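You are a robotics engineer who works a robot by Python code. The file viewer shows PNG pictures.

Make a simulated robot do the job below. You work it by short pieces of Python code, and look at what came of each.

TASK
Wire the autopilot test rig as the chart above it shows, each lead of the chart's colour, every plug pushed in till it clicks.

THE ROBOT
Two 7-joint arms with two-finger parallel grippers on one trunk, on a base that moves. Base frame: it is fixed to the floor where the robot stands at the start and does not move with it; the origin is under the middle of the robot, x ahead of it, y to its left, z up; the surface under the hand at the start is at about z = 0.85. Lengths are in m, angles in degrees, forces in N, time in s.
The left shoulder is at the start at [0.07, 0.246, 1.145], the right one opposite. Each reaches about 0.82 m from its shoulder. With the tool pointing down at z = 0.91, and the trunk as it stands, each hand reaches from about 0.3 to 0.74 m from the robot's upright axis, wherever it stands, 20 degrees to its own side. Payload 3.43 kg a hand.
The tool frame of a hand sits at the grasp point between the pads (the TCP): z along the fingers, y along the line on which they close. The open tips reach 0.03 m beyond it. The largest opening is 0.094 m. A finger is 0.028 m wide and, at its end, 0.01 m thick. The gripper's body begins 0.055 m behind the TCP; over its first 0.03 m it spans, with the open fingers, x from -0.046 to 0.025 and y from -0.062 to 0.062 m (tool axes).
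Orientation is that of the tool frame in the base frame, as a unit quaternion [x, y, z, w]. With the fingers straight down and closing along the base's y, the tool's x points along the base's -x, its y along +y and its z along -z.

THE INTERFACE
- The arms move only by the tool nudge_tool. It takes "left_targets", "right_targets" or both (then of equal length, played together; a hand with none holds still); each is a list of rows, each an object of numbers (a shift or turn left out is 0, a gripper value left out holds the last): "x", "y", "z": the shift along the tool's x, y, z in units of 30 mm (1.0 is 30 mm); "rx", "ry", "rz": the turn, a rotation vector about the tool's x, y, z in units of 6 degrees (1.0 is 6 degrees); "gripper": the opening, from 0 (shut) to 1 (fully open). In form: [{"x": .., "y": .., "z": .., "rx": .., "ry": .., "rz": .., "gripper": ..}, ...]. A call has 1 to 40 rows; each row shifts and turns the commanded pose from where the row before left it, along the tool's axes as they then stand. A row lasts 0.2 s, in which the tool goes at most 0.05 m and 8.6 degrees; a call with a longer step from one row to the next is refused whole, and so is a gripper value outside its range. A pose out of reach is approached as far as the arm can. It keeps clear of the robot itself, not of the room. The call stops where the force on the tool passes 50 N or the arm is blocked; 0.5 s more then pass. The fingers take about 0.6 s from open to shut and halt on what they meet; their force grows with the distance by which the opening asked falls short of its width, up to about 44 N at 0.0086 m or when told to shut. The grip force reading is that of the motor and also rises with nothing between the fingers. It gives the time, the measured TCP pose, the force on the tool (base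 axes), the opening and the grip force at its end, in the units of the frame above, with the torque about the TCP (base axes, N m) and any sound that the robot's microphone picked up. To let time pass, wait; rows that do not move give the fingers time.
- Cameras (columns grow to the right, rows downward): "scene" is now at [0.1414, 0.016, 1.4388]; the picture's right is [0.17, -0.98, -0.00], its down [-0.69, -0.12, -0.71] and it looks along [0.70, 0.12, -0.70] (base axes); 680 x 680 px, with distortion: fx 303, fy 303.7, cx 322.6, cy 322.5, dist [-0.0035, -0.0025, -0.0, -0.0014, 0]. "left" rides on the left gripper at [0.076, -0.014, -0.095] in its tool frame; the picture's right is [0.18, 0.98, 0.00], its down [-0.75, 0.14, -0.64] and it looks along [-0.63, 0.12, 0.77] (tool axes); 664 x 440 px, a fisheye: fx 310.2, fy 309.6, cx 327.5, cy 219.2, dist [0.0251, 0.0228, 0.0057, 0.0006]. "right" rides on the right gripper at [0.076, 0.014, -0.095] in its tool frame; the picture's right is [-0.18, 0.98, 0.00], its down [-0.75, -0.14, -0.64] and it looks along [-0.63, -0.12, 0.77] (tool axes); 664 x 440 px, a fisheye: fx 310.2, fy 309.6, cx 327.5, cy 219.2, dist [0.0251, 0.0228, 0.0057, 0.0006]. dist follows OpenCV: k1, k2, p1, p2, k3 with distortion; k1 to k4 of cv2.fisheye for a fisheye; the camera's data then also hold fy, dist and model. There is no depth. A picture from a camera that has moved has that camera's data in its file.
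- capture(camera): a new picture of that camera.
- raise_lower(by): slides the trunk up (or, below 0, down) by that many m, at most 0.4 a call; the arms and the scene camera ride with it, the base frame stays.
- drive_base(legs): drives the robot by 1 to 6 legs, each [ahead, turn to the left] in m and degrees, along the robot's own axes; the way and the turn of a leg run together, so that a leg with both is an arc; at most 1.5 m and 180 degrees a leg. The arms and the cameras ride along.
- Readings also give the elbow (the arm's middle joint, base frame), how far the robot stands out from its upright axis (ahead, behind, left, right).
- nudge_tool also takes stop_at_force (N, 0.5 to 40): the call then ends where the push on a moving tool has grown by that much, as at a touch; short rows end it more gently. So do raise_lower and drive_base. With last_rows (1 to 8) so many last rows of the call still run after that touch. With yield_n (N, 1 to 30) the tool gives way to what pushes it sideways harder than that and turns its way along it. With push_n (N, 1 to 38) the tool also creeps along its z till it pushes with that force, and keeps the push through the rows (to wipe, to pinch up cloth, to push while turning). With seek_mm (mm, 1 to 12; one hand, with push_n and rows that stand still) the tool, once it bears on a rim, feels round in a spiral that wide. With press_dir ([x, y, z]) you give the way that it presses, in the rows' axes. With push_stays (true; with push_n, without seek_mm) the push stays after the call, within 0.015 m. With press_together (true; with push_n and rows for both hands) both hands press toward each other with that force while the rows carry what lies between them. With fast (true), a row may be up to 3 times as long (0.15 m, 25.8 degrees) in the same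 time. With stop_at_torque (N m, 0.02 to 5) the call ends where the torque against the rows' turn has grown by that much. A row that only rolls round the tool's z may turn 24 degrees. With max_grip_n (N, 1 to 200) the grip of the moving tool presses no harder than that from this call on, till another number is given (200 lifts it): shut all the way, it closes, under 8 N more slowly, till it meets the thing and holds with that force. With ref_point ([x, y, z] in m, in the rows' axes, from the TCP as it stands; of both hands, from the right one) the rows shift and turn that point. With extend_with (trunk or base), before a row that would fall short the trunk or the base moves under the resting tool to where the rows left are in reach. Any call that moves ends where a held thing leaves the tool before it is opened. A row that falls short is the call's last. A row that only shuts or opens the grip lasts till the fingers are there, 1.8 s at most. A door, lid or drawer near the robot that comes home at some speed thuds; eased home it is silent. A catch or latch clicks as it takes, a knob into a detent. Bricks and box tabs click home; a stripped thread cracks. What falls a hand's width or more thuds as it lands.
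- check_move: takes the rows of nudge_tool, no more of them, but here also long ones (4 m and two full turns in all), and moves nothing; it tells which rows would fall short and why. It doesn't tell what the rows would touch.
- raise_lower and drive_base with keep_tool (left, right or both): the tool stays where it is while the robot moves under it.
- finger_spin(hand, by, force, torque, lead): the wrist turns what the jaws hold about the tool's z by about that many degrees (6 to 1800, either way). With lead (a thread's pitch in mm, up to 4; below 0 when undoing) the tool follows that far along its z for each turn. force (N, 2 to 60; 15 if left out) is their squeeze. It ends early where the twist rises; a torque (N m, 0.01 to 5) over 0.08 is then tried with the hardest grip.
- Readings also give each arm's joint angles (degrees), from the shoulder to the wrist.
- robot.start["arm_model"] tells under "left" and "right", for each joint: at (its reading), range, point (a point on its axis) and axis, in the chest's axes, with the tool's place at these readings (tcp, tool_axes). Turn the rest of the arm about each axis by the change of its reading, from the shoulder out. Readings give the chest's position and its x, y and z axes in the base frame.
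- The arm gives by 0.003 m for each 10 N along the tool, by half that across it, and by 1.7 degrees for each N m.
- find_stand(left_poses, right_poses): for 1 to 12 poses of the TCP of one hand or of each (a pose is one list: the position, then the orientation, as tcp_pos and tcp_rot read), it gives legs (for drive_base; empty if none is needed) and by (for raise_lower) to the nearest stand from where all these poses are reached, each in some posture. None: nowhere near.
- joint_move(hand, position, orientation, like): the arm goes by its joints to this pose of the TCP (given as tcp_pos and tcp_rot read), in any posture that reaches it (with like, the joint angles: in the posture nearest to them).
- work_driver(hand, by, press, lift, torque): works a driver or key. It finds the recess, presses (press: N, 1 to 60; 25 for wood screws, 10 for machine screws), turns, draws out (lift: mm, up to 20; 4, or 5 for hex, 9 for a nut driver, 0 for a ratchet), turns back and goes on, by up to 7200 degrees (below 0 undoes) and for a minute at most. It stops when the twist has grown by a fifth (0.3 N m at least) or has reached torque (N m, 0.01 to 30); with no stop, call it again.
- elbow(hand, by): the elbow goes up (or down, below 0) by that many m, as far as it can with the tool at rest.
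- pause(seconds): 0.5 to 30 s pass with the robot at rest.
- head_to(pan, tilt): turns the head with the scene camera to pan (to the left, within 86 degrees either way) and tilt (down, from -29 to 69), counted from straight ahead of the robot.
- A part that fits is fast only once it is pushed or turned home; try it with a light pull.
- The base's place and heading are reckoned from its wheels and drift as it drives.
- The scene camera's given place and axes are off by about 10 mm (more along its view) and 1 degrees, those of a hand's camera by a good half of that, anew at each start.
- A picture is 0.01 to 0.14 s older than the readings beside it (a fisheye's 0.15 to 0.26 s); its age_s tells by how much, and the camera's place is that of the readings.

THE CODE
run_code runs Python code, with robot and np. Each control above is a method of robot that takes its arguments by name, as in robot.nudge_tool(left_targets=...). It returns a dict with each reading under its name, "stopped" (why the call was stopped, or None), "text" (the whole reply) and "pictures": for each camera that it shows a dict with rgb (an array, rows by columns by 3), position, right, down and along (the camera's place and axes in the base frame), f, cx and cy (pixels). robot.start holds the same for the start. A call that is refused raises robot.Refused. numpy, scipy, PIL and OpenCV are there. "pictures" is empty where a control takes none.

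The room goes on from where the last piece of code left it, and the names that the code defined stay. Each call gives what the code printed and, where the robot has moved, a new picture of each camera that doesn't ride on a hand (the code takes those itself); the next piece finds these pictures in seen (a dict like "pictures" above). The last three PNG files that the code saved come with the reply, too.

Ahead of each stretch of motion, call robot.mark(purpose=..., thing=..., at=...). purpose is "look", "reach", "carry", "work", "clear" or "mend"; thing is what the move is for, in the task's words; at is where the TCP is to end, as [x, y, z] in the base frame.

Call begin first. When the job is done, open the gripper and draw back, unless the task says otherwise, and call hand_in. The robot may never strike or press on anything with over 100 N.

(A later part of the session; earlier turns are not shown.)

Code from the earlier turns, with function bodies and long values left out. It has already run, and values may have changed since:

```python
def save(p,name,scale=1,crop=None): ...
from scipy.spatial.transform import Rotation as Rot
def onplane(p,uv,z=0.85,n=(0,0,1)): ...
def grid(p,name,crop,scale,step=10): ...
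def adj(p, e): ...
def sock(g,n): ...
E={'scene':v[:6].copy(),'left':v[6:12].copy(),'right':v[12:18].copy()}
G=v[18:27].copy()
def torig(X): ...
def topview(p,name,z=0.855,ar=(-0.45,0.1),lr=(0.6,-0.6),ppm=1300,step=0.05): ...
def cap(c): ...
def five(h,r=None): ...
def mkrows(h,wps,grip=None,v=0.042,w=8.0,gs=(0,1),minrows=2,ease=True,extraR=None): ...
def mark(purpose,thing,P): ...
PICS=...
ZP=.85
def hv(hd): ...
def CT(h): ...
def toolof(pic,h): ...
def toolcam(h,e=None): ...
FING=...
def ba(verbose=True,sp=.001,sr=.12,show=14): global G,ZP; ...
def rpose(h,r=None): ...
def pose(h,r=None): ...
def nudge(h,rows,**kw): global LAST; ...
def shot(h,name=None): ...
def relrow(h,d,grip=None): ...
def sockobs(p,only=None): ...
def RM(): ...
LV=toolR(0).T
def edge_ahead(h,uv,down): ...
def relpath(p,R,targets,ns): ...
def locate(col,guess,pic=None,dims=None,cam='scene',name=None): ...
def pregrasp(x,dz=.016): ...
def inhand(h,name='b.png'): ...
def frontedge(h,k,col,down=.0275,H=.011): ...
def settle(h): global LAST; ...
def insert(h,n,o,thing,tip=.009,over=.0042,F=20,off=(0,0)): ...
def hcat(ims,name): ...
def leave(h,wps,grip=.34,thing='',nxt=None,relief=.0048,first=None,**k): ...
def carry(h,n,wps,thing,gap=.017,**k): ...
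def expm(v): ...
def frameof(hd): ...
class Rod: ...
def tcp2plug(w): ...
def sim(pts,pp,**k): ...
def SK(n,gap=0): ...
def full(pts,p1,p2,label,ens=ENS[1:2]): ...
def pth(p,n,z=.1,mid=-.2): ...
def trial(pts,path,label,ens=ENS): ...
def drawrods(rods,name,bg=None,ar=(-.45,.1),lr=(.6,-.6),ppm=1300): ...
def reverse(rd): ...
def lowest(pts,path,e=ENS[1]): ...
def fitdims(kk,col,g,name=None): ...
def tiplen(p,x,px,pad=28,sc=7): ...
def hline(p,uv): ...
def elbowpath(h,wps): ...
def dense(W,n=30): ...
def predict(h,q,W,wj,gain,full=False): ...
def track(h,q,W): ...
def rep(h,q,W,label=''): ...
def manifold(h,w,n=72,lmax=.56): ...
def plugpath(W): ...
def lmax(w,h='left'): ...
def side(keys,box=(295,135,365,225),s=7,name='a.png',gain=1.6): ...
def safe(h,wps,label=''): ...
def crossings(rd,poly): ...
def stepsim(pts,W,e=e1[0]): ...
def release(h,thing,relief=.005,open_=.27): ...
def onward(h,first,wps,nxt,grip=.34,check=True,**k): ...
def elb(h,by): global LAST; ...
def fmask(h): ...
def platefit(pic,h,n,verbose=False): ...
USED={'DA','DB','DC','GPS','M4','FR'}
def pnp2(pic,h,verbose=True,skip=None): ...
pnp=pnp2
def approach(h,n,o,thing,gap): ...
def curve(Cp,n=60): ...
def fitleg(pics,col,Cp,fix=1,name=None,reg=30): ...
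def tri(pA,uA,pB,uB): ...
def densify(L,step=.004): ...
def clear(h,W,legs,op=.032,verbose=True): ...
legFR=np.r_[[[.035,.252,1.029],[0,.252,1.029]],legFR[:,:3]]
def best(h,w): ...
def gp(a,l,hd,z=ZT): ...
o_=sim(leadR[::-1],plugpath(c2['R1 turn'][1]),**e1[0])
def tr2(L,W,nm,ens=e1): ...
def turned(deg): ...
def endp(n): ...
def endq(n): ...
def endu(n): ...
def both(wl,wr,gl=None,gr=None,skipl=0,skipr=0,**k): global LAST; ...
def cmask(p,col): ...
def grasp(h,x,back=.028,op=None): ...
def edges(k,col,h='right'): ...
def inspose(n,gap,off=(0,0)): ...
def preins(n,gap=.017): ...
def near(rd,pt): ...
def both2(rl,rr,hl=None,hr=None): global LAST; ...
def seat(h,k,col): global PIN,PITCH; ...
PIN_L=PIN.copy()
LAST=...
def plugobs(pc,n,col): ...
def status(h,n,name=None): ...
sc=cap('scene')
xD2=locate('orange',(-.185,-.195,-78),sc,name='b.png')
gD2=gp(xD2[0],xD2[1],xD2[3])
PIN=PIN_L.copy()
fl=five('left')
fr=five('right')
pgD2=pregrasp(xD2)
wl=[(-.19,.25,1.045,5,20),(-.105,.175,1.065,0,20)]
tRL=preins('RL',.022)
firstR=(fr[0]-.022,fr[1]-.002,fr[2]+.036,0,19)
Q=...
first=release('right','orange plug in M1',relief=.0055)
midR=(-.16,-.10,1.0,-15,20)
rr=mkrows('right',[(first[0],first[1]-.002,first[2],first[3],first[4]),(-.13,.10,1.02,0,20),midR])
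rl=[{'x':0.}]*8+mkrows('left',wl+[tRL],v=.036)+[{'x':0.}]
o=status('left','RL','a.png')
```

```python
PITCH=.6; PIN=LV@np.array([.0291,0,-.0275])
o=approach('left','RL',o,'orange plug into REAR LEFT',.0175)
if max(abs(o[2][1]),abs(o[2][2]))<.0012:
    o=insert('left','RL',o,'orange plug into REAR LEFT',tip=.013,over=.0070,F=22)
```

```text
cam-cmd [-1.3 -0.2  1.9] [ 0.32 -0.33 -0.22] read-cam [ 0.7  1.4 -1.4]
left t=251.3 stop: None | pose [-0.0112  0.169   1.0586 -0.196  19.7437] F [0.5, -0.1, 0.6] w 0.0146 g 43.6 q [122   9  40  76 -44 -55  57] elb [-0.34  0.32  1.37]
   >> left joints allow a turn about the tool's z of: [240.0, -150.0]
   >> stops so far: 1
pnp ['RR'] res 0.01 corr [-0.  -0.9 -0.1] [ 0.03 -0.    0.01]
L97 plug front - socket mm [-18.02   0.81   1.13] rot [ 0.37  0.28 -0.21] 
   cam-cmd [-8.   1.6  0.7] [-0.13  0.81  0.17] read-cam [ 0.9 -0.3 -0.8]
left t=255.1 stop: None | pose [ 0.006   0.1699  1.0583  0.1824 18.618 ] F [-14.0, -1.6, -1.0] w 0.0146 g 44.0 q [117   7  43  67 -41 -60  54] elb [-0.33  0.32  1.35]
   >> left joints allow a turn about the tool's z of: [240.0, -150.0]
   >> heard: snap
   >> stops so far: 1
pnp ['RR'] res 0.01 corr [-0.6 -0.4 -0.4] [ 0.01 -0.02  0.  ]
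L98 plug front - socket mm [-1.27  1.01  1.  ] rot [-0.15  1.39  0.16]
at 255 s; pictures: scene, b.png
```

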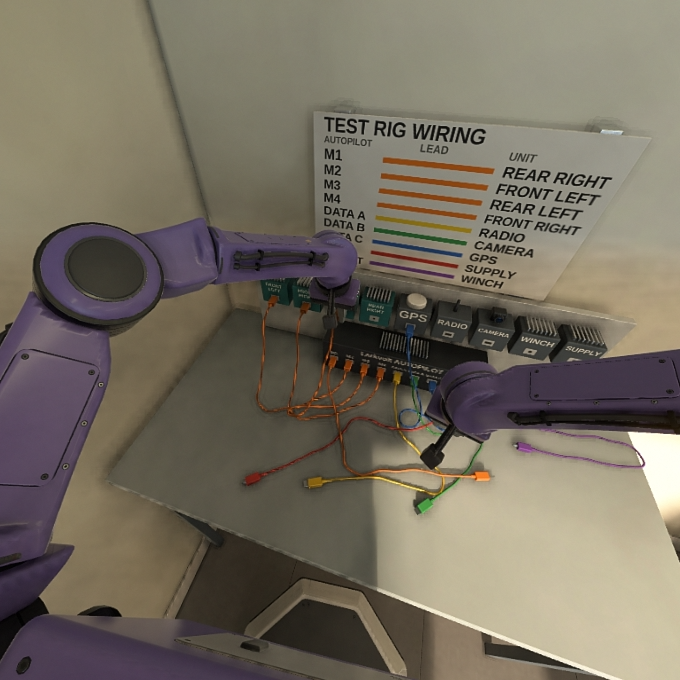

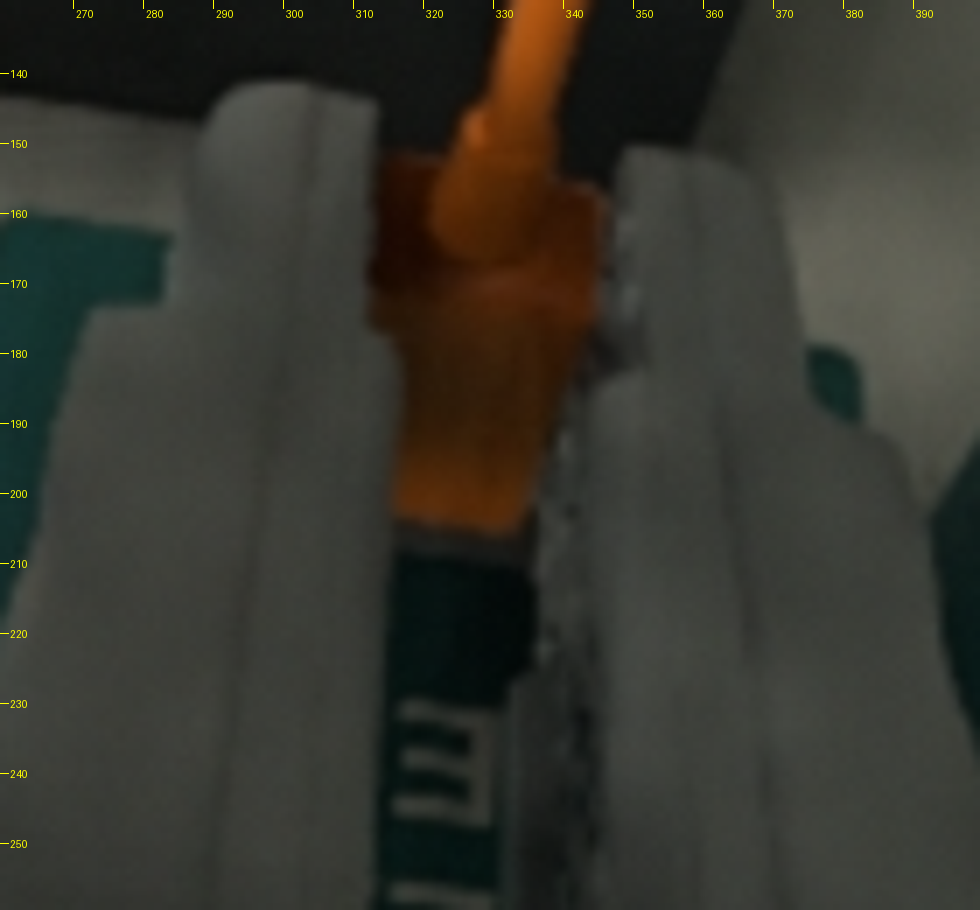

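```python
USED.add('RL'); PITCH=0.; fl=five('left'); firstL=(fl[0]-.022,fl[1],fl[2]+.036,0,20)
for e in [(-.12,.37,1.14,10,20),(-.10,.33,1.14,20,20),(-.11,.32,1.14,35,20),(-.08,.31,1.15,25,20),(-.12,.33,1.12,50,20)]:
    Q,el=rep('left',LAST['left_joint angles'],[tuple(fl),firstL,(-.06,.22,1.12,e[3]*.3,20),e],str(e)); print('    lmax',lmax(e))
```

```text
(-0.12, 0.37, 1.14, 10, 20) margins [ 20  30 104  40 115 102 111] q6 [-62. -59.] elb l max 0.465 end [150  41  26 104 -49 -62  57] [-0.49  0.47  1.42]
    lmax 0.527
(-0.1, 0.33, 1.14, 20, 20) margins [ 23  30 104  44 119 103 102] q6 [-61. -59.] elb l max 0.420 end [147  30  27 100 -45 -61  70] [-0.45  0.42  1.44]
    lmax 0.503
(-0.11, 0.32, 1.14, 35, 20) margins [ 21  30 104  43 122 103  86] q6 [-61. -59.] elb l max 0.386 end [149  22  24 101 -40 -61  86] [-0.45  0.39  1.46]
    lmax 0.495
(-0.08, 0.31, 1.15, 25, 20) margins [ 26  30 104  49 121 101  97] q6 [-63. -59.] elb l max 0.393 end [144  24  29  95 -40 -63  75] [-0.43  0.39  1.44]
    lmax 0.481
(-0.12, 0.33, 1.12, 50, 20) margins [ 21  30 104  42 122 104  72] q6 [-60. -59.] elb l max 0.362 end [149  17  19 102 -37 -60 100] [-0.44  0.36  1.46]
    lmax 0.495
at 255 s; pictures: none, as the robot has not moved
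```

```python
PARK=(-.11,.32,1.14,35,20)
mark('reach','fourth orange lead, second plug',pgD2)
elb('right',1.468-LAST['right_elbow'][2])
wr=[(-.182,-.185,.925,-62,20),pgD2]
Q,el=rep('right',LAST['right_joint angles'],[tuple(five('right'))]+wr+[gD2])
assert Q[:,6].max()<167 and Q[:,1].min()>-18
first=release('left','orange plug in REAR LEFT',relief=.006)
wl=[first,(-.06,.22,1.12,10,20),PARK]; assert safe('left',wl)
rl=mkrows('left',wl); rr=mkrows('right',wr)
for w in rl[3:]: w['gripper']=.6
mark('reach','fourth orange lead, second plug',pgD2)
r=both2(rl,rr,PARK[3],pgD2[3])
k=shot('right','a.png'); xD2=locate('orange',(xD2[0],xD2[1],xD2[3]),PICS[k][0],cam='right',name='b.png')
```

```text
right t=256.3 stop: None | pose [ -0.1635  -0.099    1.     -14.9485  20.6687] F [0.1, 0.1, 0.3] w 0.0286 g 0.0 q [147   2  19 125 -69 -28 114] elb [-0.35 -0.2   1.46]
   >> stops so far: 1
 margins [ 23  14 128  18  94 136  19] q6 [-28. -23.] elb l max -0.143 end [126  -9   4 114 -50 -25 153] [-0.3  -0.14  1.38]
   cam-cmd [ 6.7 -1.9 -1.9] [ 0.25 -0.5   0.02] read-cam [ 0.2 -0.4  0.5]
 margins [ 20  31 104  42 121 103  85] q6 [-61. -59.] elb l max 0.386 end [150  23  23 102 -41 -61  87] [-0.45  0.39  1.46]
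left t=260.1 stop: None | pose [-0.1098  0.3208  1.1395 34.8175 19.8045] F [0.0, -0.6, -0.6] w 0.0569 g 0.1 q [150  23  24 102 -40 -61  86] elb [-0.45  0.39  1.46]
   >> left joints allow a turn about the tool's z of: [280.0, -130.0]
   >> right joints allow a turn about the tool's z of: [40.0, -350.0]
   >> stops so far: 1
right t=260.1 stop: None | pose [ -0.1834  -0.1922   0.8994 -75.1865  19.8085] F [0.6, -0.6, 0.6] w 0.0286 g 0.0 q [129  -8   4 116 -48 -26 151] elb [-0.3  -0.15  1.4 ]
   >> left joints allow a turn about the tool's z of: [280.0, -130.0]
   >> right joints allow a turn about the tool's z of: [40.0, -350.0]
   >> stops so far: 1
plug orange [-0.1763 -0.2177] head -73.3 err 0.10
at 260 s; pictures: scene, a.png, b.png
```

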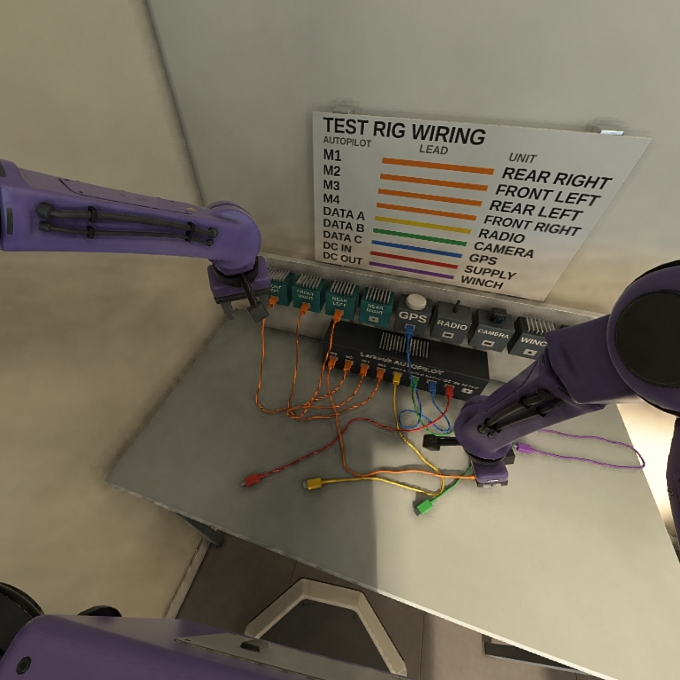

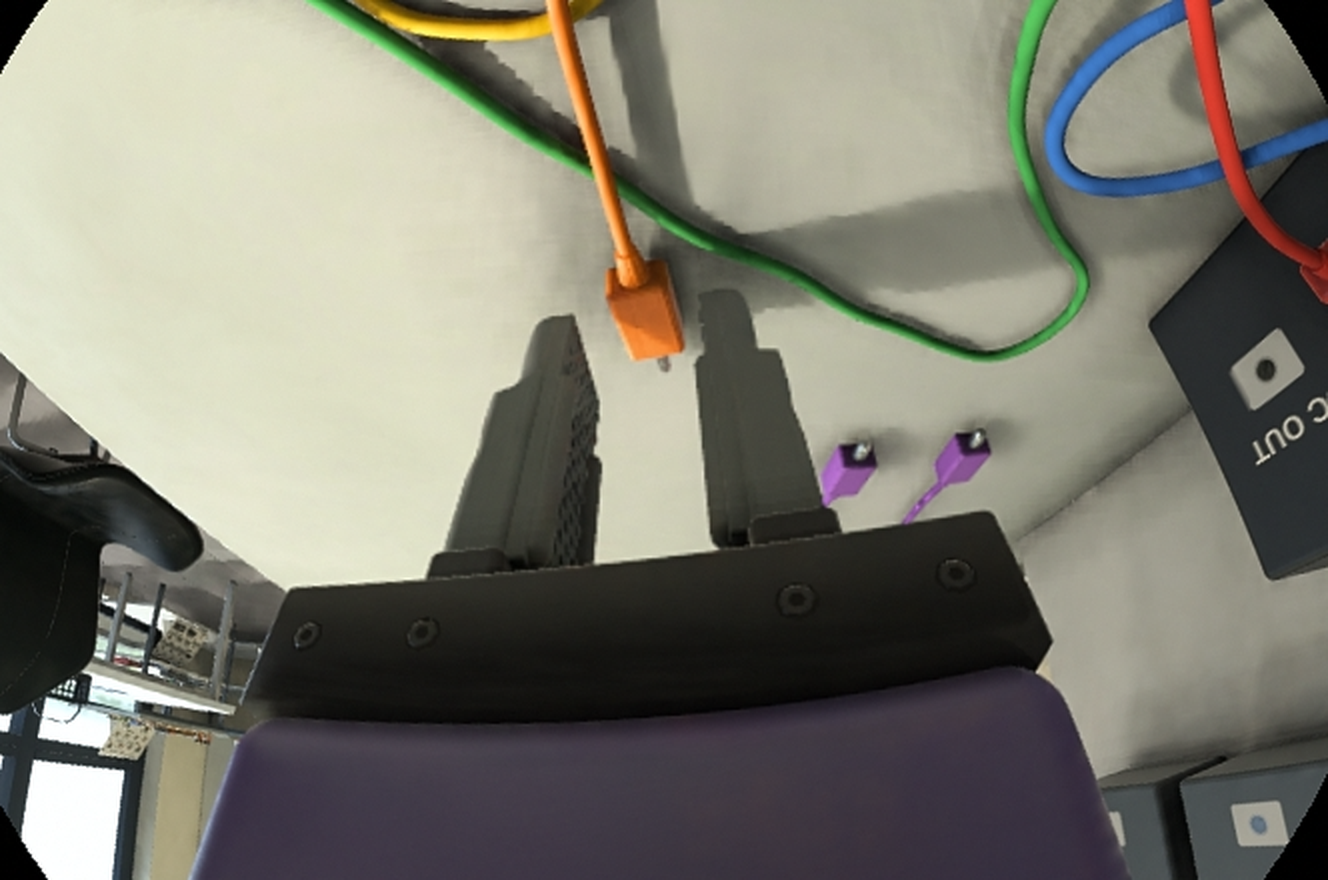

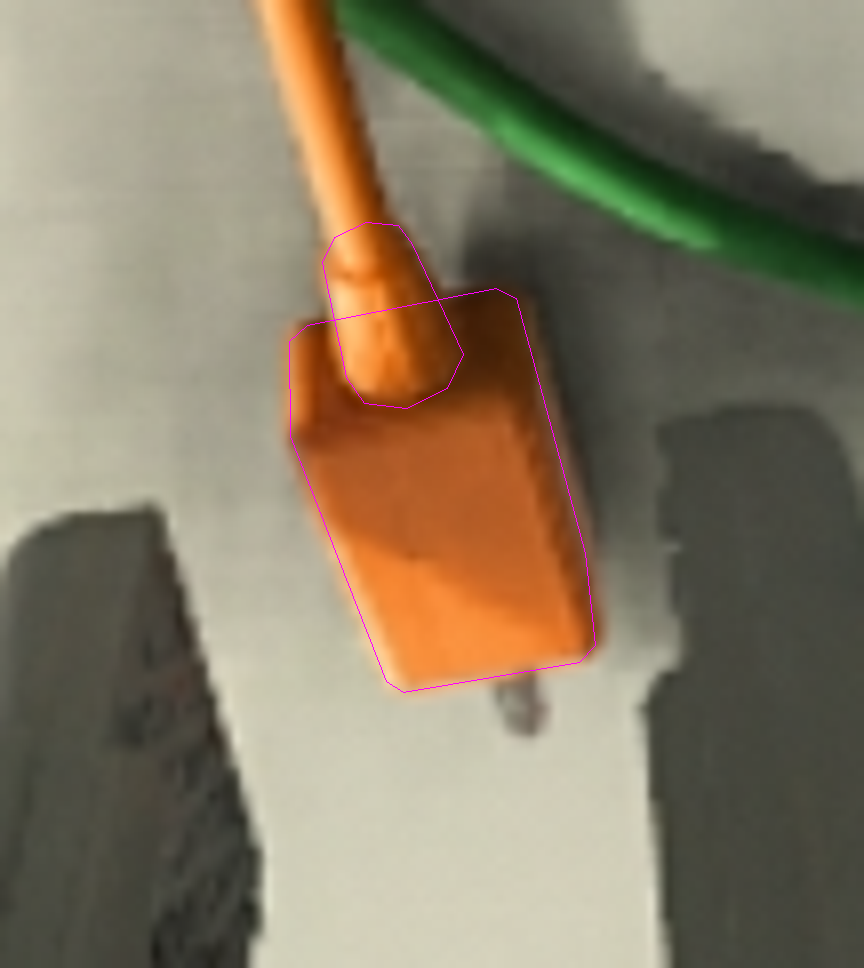

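```python
p=adj(PICS[k][0],E['right']); Xg=torig(onplane(p,np.array([[620,187],[665,218],[705,241],[750,258],[790,275]])/2.-.25,.852))
nrm=np.array([-np.sin(np.radians(xD2[3])),np.cos(np.radians(xD2[3]))])
print('lateral',np.round((Xg[:,:2]-xD2[:2])@nrm,4),'along',np.round((Xg[:,:2]-xD2[:2])@hv(xD2[3])[:2],4))
for nm,u in FING['right']: print(np.round(LV.T@np.array(nm),4),u)
```

```text
lateral [0.003  0.011  0.0192 0.0297 0.0397] along [-0.0531 -0.0416 -0.0321 -0.0238 -0.0153]
[-0.0029 -0.016  -0.033 ] (283.3, 157.7)
[-0.0029  0.016  -0.033 ] (352.7, 145.8)
[ 0.0234 -0.016  -0.0234] (296.5, 203.5)
[-0.0029 -0.047  -0.033 ] (224.8, 169.2)
[ 0.0234 -0.047  -0.0234] (241.5, 210.5)
[-0.0029  0.047  -0.033 ] (417.5, 137.2)
[ 0.0234  0.047  -0.0234] (418.2, 186)
at 260 s; pictures: none, as the robot has not moved
```

```python
x=xD2.copy(); x[:2]-=.0013*nrm
r=grasp('right',x,back=.0268,op=.228); settle('right'); k=inhand('right'); seat('right',k,'orange')
f=five('right'); tRR=preins('RR',.022)
w1=[(f[0]-.002,f[1]+.006,.925,-66,20),(-.18,-.12,1.0,-32,20),(-.155,-.04,1.05,-12,20)]; w2=[(-.10,.06,1.07,0,20),tRR,preins('RR',-.008)]
Q,el=rep('right',LAST['right_joint angles'],[tuple(f)]+w1,'c1'); print(np.round(Q[::3]).astype(int))
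rep('right',Q[-1],[w1[-1]]+w2,'c2 as is')
for m,q,e in manifold('right',w1[-1],36):
    if 100<q[0]<170 and q[1]>5: print('   ',np.round(q).astype(int),np.round(e,3),end=' '); rep('right',q,[w1[-1]]+w2)
```

```text
cam-cmd [-0.   2.3  9.1] [-0.33 -0.39 -0.28] read-cam [-0.   0.1 -0.3]
right t=262.8 stop: None | pose [ -0.1853  -0.1901   0.8865 -73.5728  20.4288] F [1.4, 0.2, 0.2] w 0.0147 g 44.0 q [127 -12   3 116 -50 -22 152] elb [-0.3  -0.13  1.39]
   >> right joints allow a turn about the tool's z of: [40.0, -350.0]
   >> a touch in row 8; it went on from row 12
   >> stops so far: 1
front 0.0228 rear -0.0032 len 0.0261 -> pitch 0.0 [ 0.0232  0.     -0.0278]
c1 margins [ 20  12 117  17 104 121  21] q6 [-43. -23.] elb l max -0.133 end [148   6  30 119 -54 -43 106] [-0.36 -0.21  1.47]
[[127 -11   3 115 -50 -23 151]
 [138  -8   7 122 -53 -25 144]
 [143  -7  10 125 -57 -26 138]
 [147  -4  14 127 -60 -27 131]
 [149   0  19 127 -60 -31 123]
 [149   4  25 123 -57 -38 113]]
c2 as is margins [ 22  18 104  25 110  98  66] q6 [-66. -43.] elb l max -0.143 end [114  -5  43  57 -39 -66  75] [-0.27 -0.14  1.34]
    [131  26  47 119 -68 -69 121] [-0.306 -0.301  1.402]  margins [39 24 87 25 96 88 51] q6 [-76. -69.] elb l max -0.168 end [106   1  60  57 -56 -76  82] [-0.26 -0.17  1.3 ]
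    [123  32  55 119 -71 -79 125] [-0.293 -0.323  1.367]  margins [47 26 80 25 93 83 47] q6 [-81. -79.] elb l max -0.176 end [102   3  67  57 -62 -81  85] [-0.25 -0.18  1.29]
    [114  36  64 119 -72 -89 128] [-0.284 -0.341  1.328]  margins [56 28 71 25 92 75 44] q6 [-89. -86.] elb l max -0.182 end [ 98   5  76  57 -69 -86  87] [-0.25 -0.18  1.27]
    [103  39  75 119 -74 -99 130] [-0.278 -0.352  1.286]  margins [67 29 62 25 88 65 42] q6 [-99. -92.] elb l max -0.185 end [ 92   6  85  57 -76 -92  88] [-0.25 -0.19  1.25]
    [144  12  34 119 -59 -50 112] [-0.341 -0.242  1.456]  margins [ 26  20 100  25 104  95  60] q6 [-69. -50.] elb l max -0.151 end [112  -3  47  57 -45 -69  77] [-0.27 -0.15  1.33]
    [138  19  40 119 -64 -59 117] [-0.322 -0.273  1.432]  margins [ 32  22  94  25 100  92  55] q6 [-72. -59.] elb l max -0.160 end [109  -1  53  57 -50 -72  80] [-0.26 -0.16  1.32]
at 263 s; pictures: scene, b.png
```

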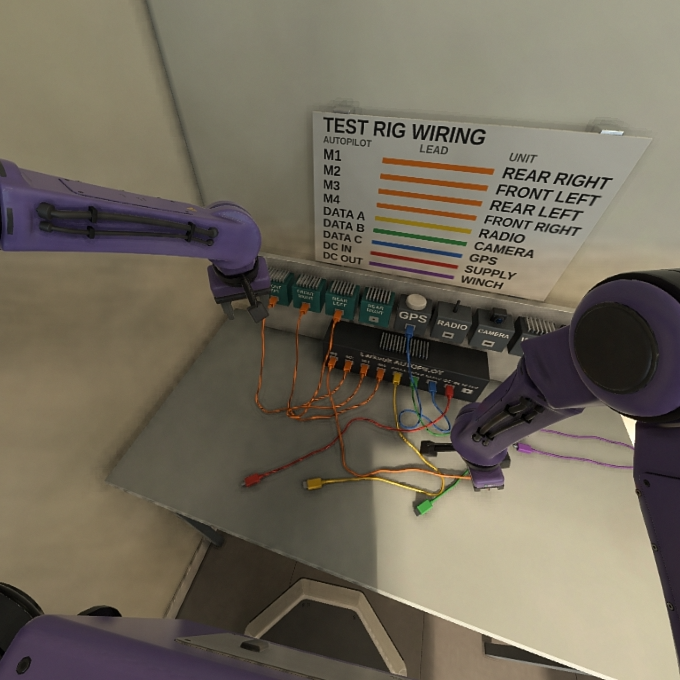

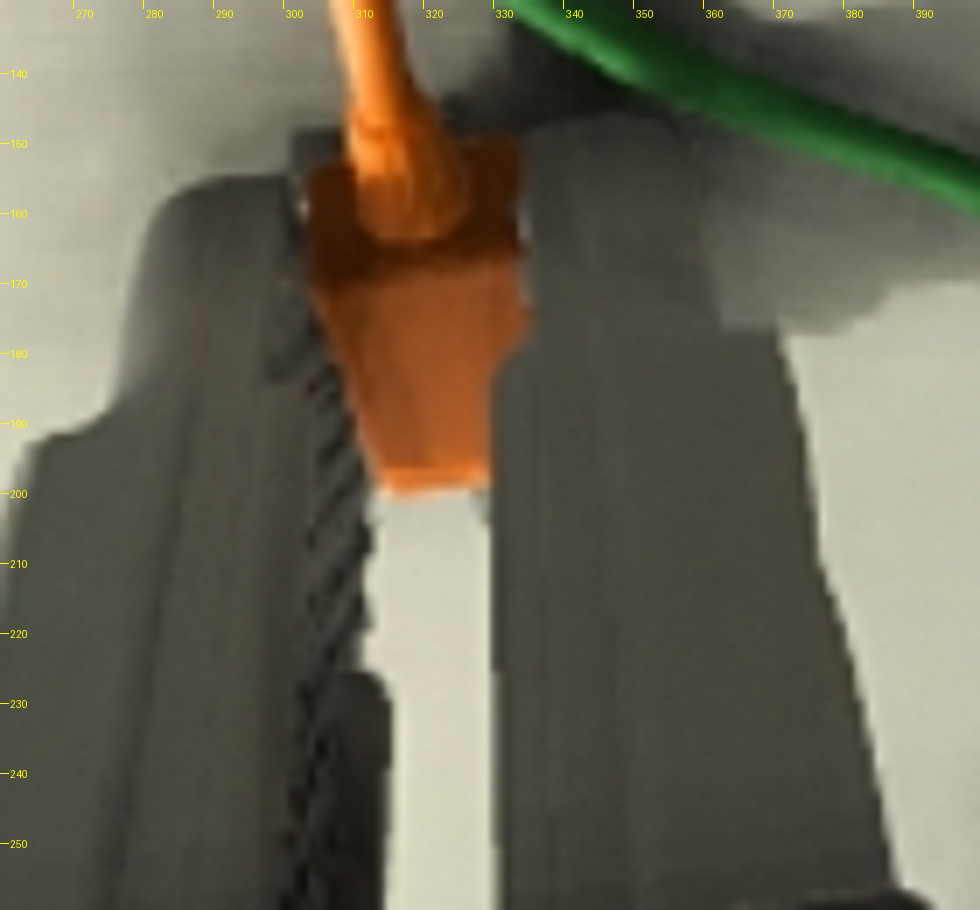

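```python
k=shot('right','a.png'); o_=pnp(PICS[k][0],'right',2); p,R,pc=o_; print('TCP by pnp',np.round(torig(p),4),'reading',np.round(torig(LAST['right_tcp_pos']),4))
def solve_seat(k,col,h='right',fixdown=None):
    vf,vr,*_=edges(k,col,h); ur,uf=((329,321) if h=='right' else (316,325)); out=[]
    for dn in (.0278,.029,.030,.031,.032):
        F=edge_ahead(h,(uf,vf),dn-.0055)[0]; Rr=edge_ahead(h,(ur,vr),dn+.0055)[0]; out.append((dn,round(F,4),round(Rr,4),round(F-Rr,4)))
    return out
print(solve_seat(k,'orange'))
print('expected ahead from the pre-grasp fit',(xD2[:2]-torig(p)[0][:2])@hv(xD2[3])[:2])
side(['R86' if 'R86' in PICS else 'R91','R91',k],box=(285,135,355,225),s=7,gain=1.4,name='b.png'); print([kk for kk in PICS][-18:])
```

```text
no sockets
Traceback (most recent call last):
  File "code175", line 1, in <module>
    k=shot('right','a.png'); o_=pnp(PICS[k][0],'right',2); p,R,pc=o_; print('TCP by pnp',np.round(torig(p),4),'reading',np.round(torig(LAST['right_tcp_pos']),4))
                                                           ^^^^^^
TypeError: cannot unpack non-iterable NoneType object
at 263 s; pictures: a.png
```

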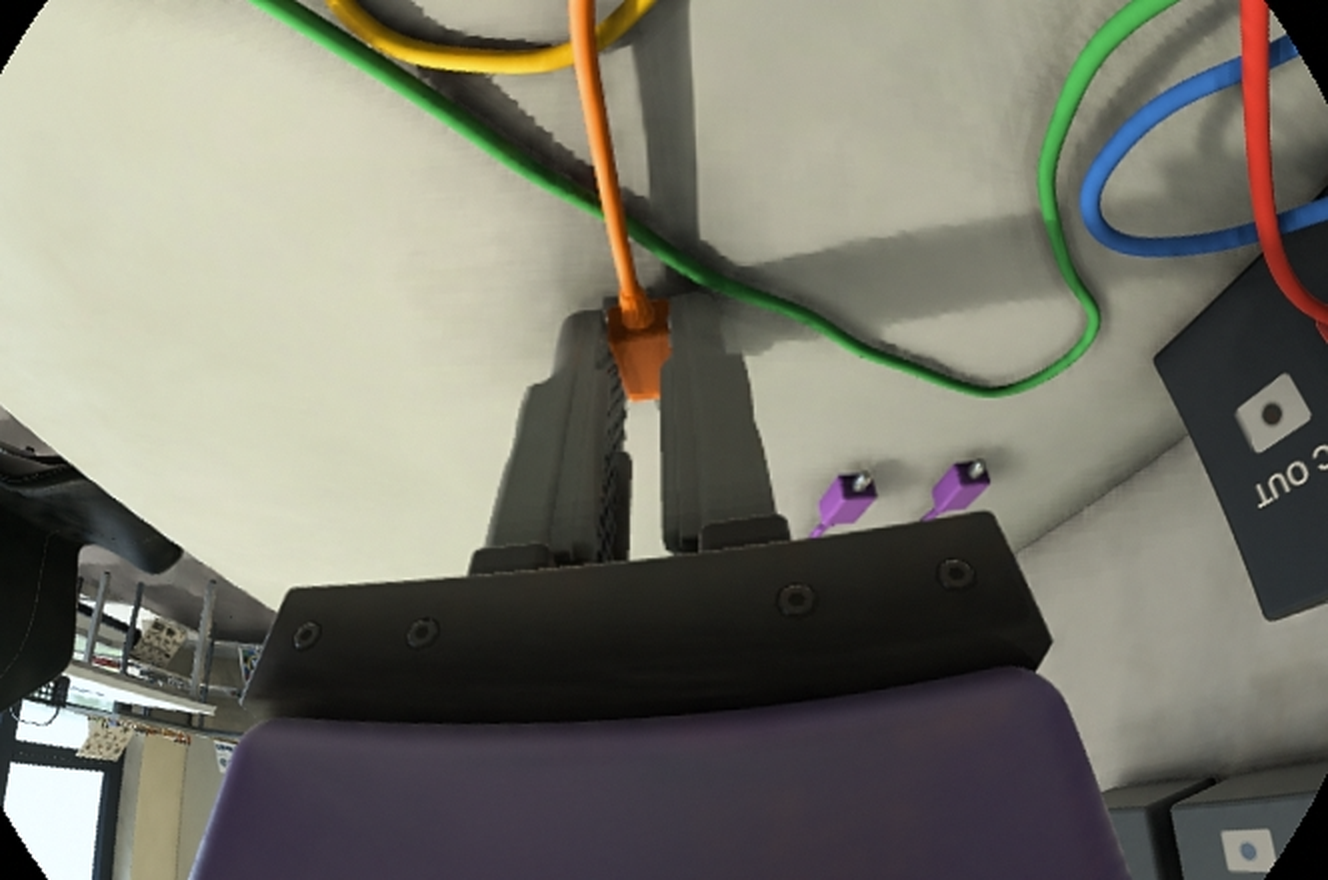

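```python
k=shot('right','a.png'); print(k); side(['R73','R91','R101',k],name='b.png',box=(300,135,360,225),s=6); save(cap('scene'),'c.png',2)
```

```text
R102
at 263 s; pictures: a.png, b.png, c.png
```

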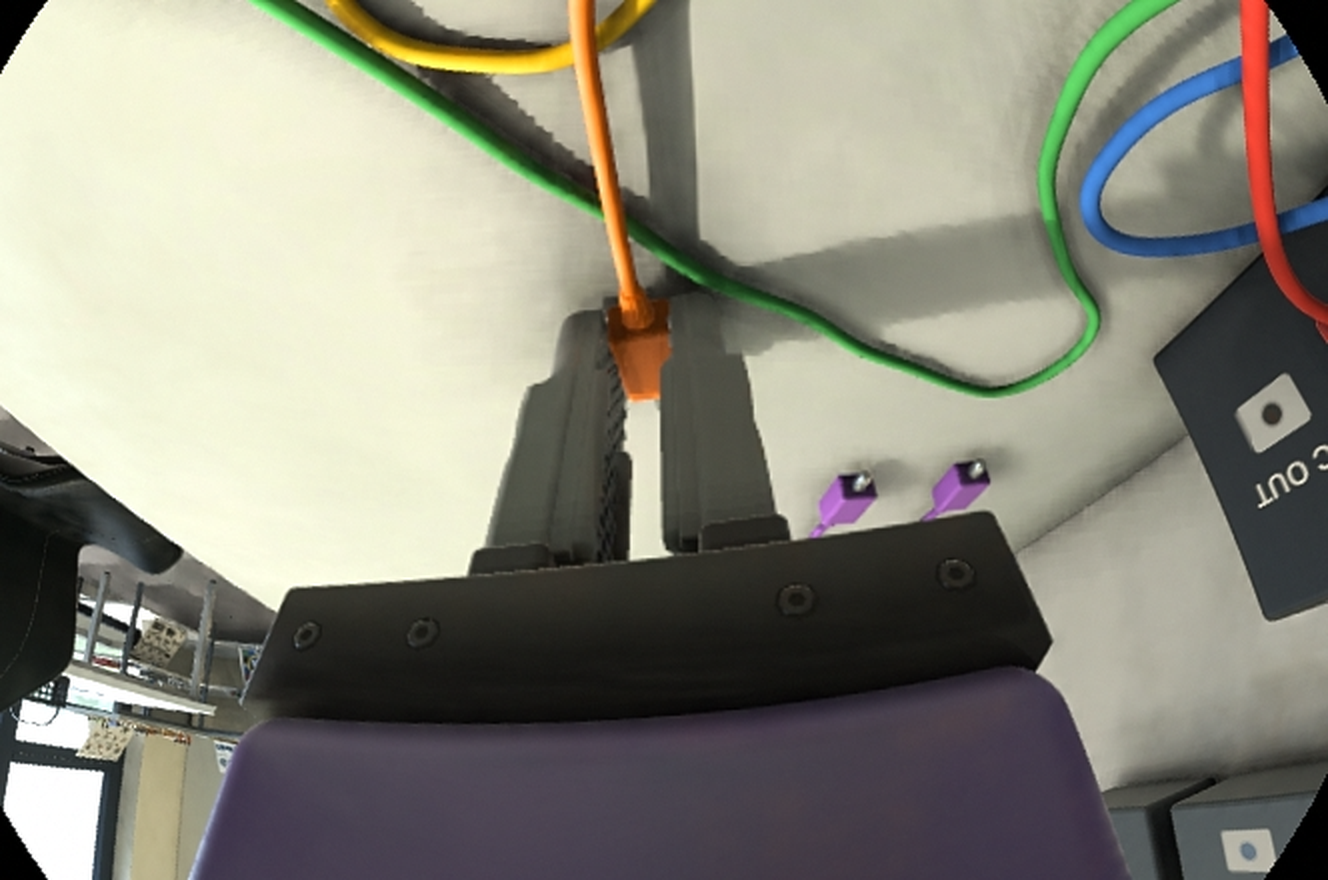

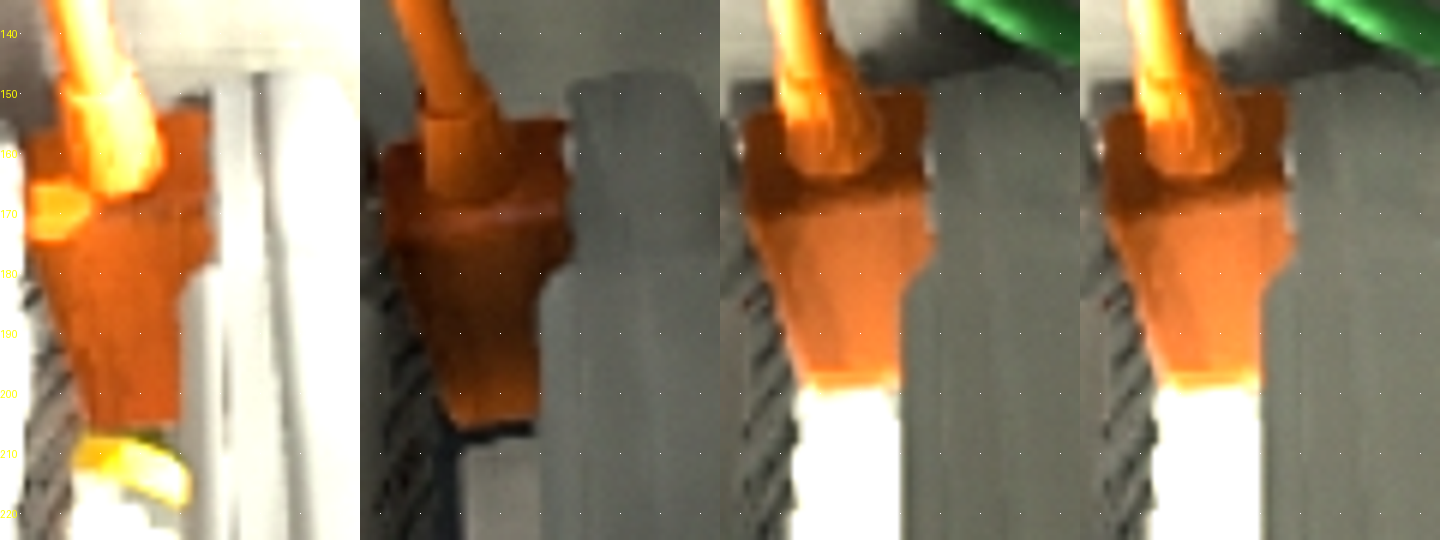

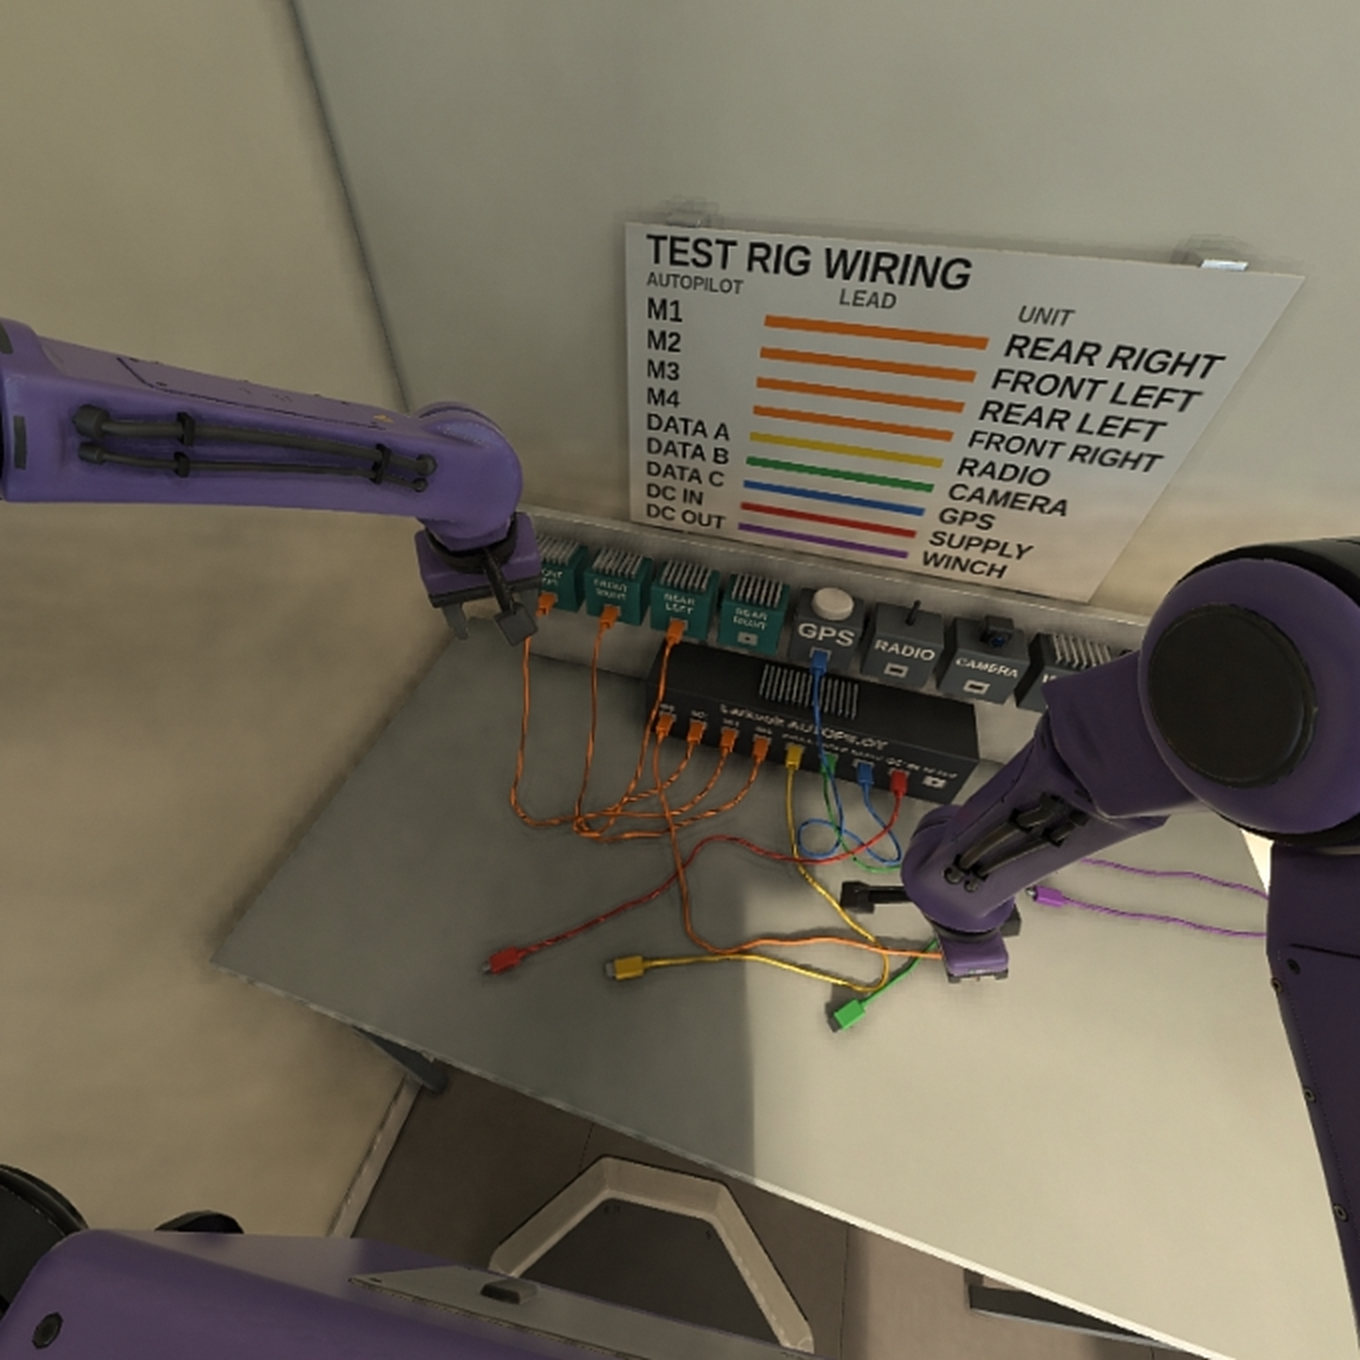

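```python
for k in ['R73','R91','R101','R102']:
    e=edges(k,'orange'); print(k,np.round(e,4))
    im=PICS[k][0]['rgb'].astype(float)
    print('  front',[(v,tuple(im[v,319:325].mean(0).round().astype(int))) for v in range(int(e[0])-3,int(e[0])+4)])
    print('  rear',[(v,tuple(im[v,328:331].mean(0).round().astype(int))) for v in range(int(e[1])-2,int(e[1])+4)])
    print('  top',[(v,int(im[v,327:331,0].mean())) for v in range(162,175)])
vf,vr=edges('R102','orange')[:2]
for d in(.0278,.029,.030,.031,.032):
    F=edge_ahead('right',(321,vf),d-.0055)[0]; Rr=edge_ahead('right',(329,vr),d+.0055)[0]; print(d,round(F,4),round(Rr,4),round(F-Rr,4))
print([ (k,np.round(torig(toolof(PICS[k][0],'right')[0])[0],4)) for k in PICS if k[0]=='R' and torig(toolof(PICS[k][0],'right')[0])[0][2]<.889])
```

```text
R73 [206.7536 152.565    0.0288  -0.0005   0.0293  -1.5348]
  front [(203, (np.int64(127), np.int64(56), np.int64(17))), (204, (np.int64(124), np.int64(56), np.int64(18))), (205, (np.int64(120), np.int64(64), np.int64(28))), (206, (np.int64(101), np.int64(66), np.int64(25))), (207, (np.int64(92), np.int64(71), np.int64(17))), (208, (np.int64(130), np.int64(111), np.int64(29))), (209, (np.int64(199), np.int64(179), np.int64(65)))]
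  rear [(150, (np.int64(126), np.int64(119), np.int64(104))), (151, (np.int64(99), np.int64(87), np.int64(74))), (152, (np.int64(105), np.int64(81), np.int64(65))), (153, (np.int64(112), np.int64(70), np.int64(45))), (154, (np.int64(119), np.int64(58), np.int64(24))), (155, (np.int64(126), np.int64(56), np.int64(17)))]
  top [(162, 132), (163, 125), (164, 119), (165, 117), (166, 117), (167, 120), (168, 118), (169, 117), (170, 115), (171, 114), (172, 120), (173, 123), (174, 124)]
R91 [206.302  154.4434   0.0283   0.0008   0.0275  -1.53  ]
  front [(203, (np.int64(72), np.int64(35), np.int64(9))), (204, (np.int64(69), np.int64(37), np.int64(17))), (205, (np.int64(46), np.int64(26), np.int64(13))), (206, (np.int64(24), np.int64(16), np.int64(11))), (207, (np.int64(17), np.int64(16), np.int64(13))), (208, (np.int64(33), np.int64(34), np.int64(30))), (209, (np.int64(56), np.int64(55), np.int64(50)))]
  rear [(152, (np.int64(69), np.int64(66), np.int64(58))), (153, (np.int64(72), np.int64(64), np.int64(55))), (154, (np.int64(67), np.int64(51), np.int64(40))), (155, (np.int64(45), np.int64(21), np.int64(8))), (156, (np.int64(44), np.int64(17), np.int64(3))), (157, (np.int64(42), np.int64(15), np.int64(2)))]
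  top [(162, 46), (163, 48), (164, 50), (165, 53), (166, 55), (167, 56), (168, 58), (169, 63), (170, 65), (171, 58), (172, 50), (173, 45), (174, 43)]
R101 [200.4144 148.5821   0.0228  -0.0032   0.026   -1.4684]
  front [(197, (np.int64(200), np.int64(106), np.int64(42))), (198, (np.int64(198), np.int64(107), np.int64(44))), (199, (np.int64(203), np.int64(130), np.int64(78))), (200, (np.int64(216), np.int64(172), np.int64(134))), (201, (np.int64(202), np.int64(181), np.int64(155))), (202, (np.int64(192), np.int64(186), np.int64(165))), (203, (np.int64(191), np.int64(188), np.int64(168)))]
  rear [(146, (np.int64(36), np.int64(36), np.int64(30))), (147, (np.int64(35), np.int64(32), np.int64(27))), (148, (np.int64(38), np.int64(31), np.int64(24))), (149, (np.int64(46), np.int64(30), np.int64(18))), (150, (np.int64(55), np.int64(30), np.int64(13))), (151, (np.int64(54), np.int64(24), np.int64(5)))]
  top [(162, 55), (163, 55), (164, 60), (165, 68), (166, 78), (167, 94), (168, 113), (169, 125), (170, 130), (171, 127), (172, 128), (173, 129), (174, 131)]
R102 [200.5759 148.6423   0.0229  -0.0032   0.0261  -1.47  ]
  front [(197, (np.int64(229), np.int64(122), np.int64(50))), (198, (np.int64(226), np.int64(123), np.int64(52))), (199, (np.int64(233), np.int64(150), np.int64(91))), (200, (np.int64(247), np.int64(197), np.int64(154))), (201, (np.int64(230), np.int64(208), np.int64(178))), (202, (np.int64(220), np.int64(213), np.int64(189))), (203, (np.int64(218), np.int64(215), np.int64(192)))]
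  rear [(146, (np.int64(44), np.int64(42), np.int64(37))), (147, (np.int64(41), np.int64(38), np.int64(32))), (148, (np.int64(45), np.int64(37), np.int64(28))), (149, (np.int64(54), np.int64(36), np.int64(22))), (150, (np.int64(64), np.int64(36), np.int64(16))), (151, (np.int64(63), np.int64(30), np.int64(8)))]
  top [(162, 64), (163, 65), (164, 71), (165, 79), (166, 91), (167, 110), (168, 131), (169, 144), (170, 150), (171, 147), (172, 147), (173, 149), (174, 150)]
0.0278 0.0229 -0.0032 0.0261
0.029 0.0247 -0.0019 0.0266
0.03 0.0261 -0.0009 0.027
0.031 0.0276 0.0002 0.0275
0.032 0.0291 0.0012 0.0279
[('R9', array([-0.3623, -0.0329,  0.8842])), ('R10', array([-0.3628, -0.033 ,  0.8842])), ('R11', array([-0.3646, -0.0333,  0.8837])), ('R19', array([-0.0497, -0.3415,  0.8843])), ('R24', array([-0.2517,  0.1443,  0.883 ])), ('R29', array([-0.0795, -0.158 ,  0.8841])), ('R33', array([-0.1013, -0.1121,  0.8831])), ('R73', array([-0.265 , -0.1606,  0.8831])), ('R86', array([-0.2028, -0.2447,  0.8833])), ('R100', array([-0.1852, -0.1902,  0.8865])), ('R101', array([-0.1852, -0.1902,  0.8865])), ('R102', array([-0.1852, -0.1902,  0.8865]))]
at 263 s; pictures: none, as the robot has not moved
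```

```python
PITCH=0.; PIN=LV@np.array([.0271,0,-.031]); h='right'; f=five(h)
w1=[(f[0]-.002,f[1]+.006,.925,-66,20),(-.18,-.12,1.0,-32,20),(-.155,-.04,1.05,-12,20),(-.10,.06,1.07,0,20)]
print(safe(h,w1+[preins('RR',.022)]))
thing='orange lead from M1 to REAR RIGHT'
o=carry(h,'RR',w1,thing,gap=.022,v=.036)
kl=shot('left','c.png')
```

```text
margins [ 20  12 105  17 104 102  21] q6 [-62. -23.] elb l max -0.133 end [120  -3  42  69 -41 -62  80] [-0.28 -0.15  1.36]
True
   cam-cmd [ 0.4 -0.9  0.5] [ 0.51  0.01 -0.06] read-cam [ 0.2 -0.2 -0.6]
right t=267.2 stop: None | pose [-0.0135  0.0832  1.0605 -0.0633 19.9927] F [-0.5, 0.4, -0.5] w 0.0147 g 43.8 q [121  -4  41  70 -40 -61  80] elb [-0.28 -0.15  1.37]
   >> right joints allow a turn about the tool's z of: [110.0, -270.0]
   >> stops so far: 1
pnp ['DCOUT', 'RR', 'RADIO', 'CAM', 'WINCH'] res 0.17 corr [-0.4 -0.2  0.3] [ 0.15  0.   -0.11]
R103 plug front - socket mm [-21.85  -0.97  -0.23] rot [0.45 0.17 0.  ]
at 267 s; pictures: scene, a.png, b.png, c.png
```

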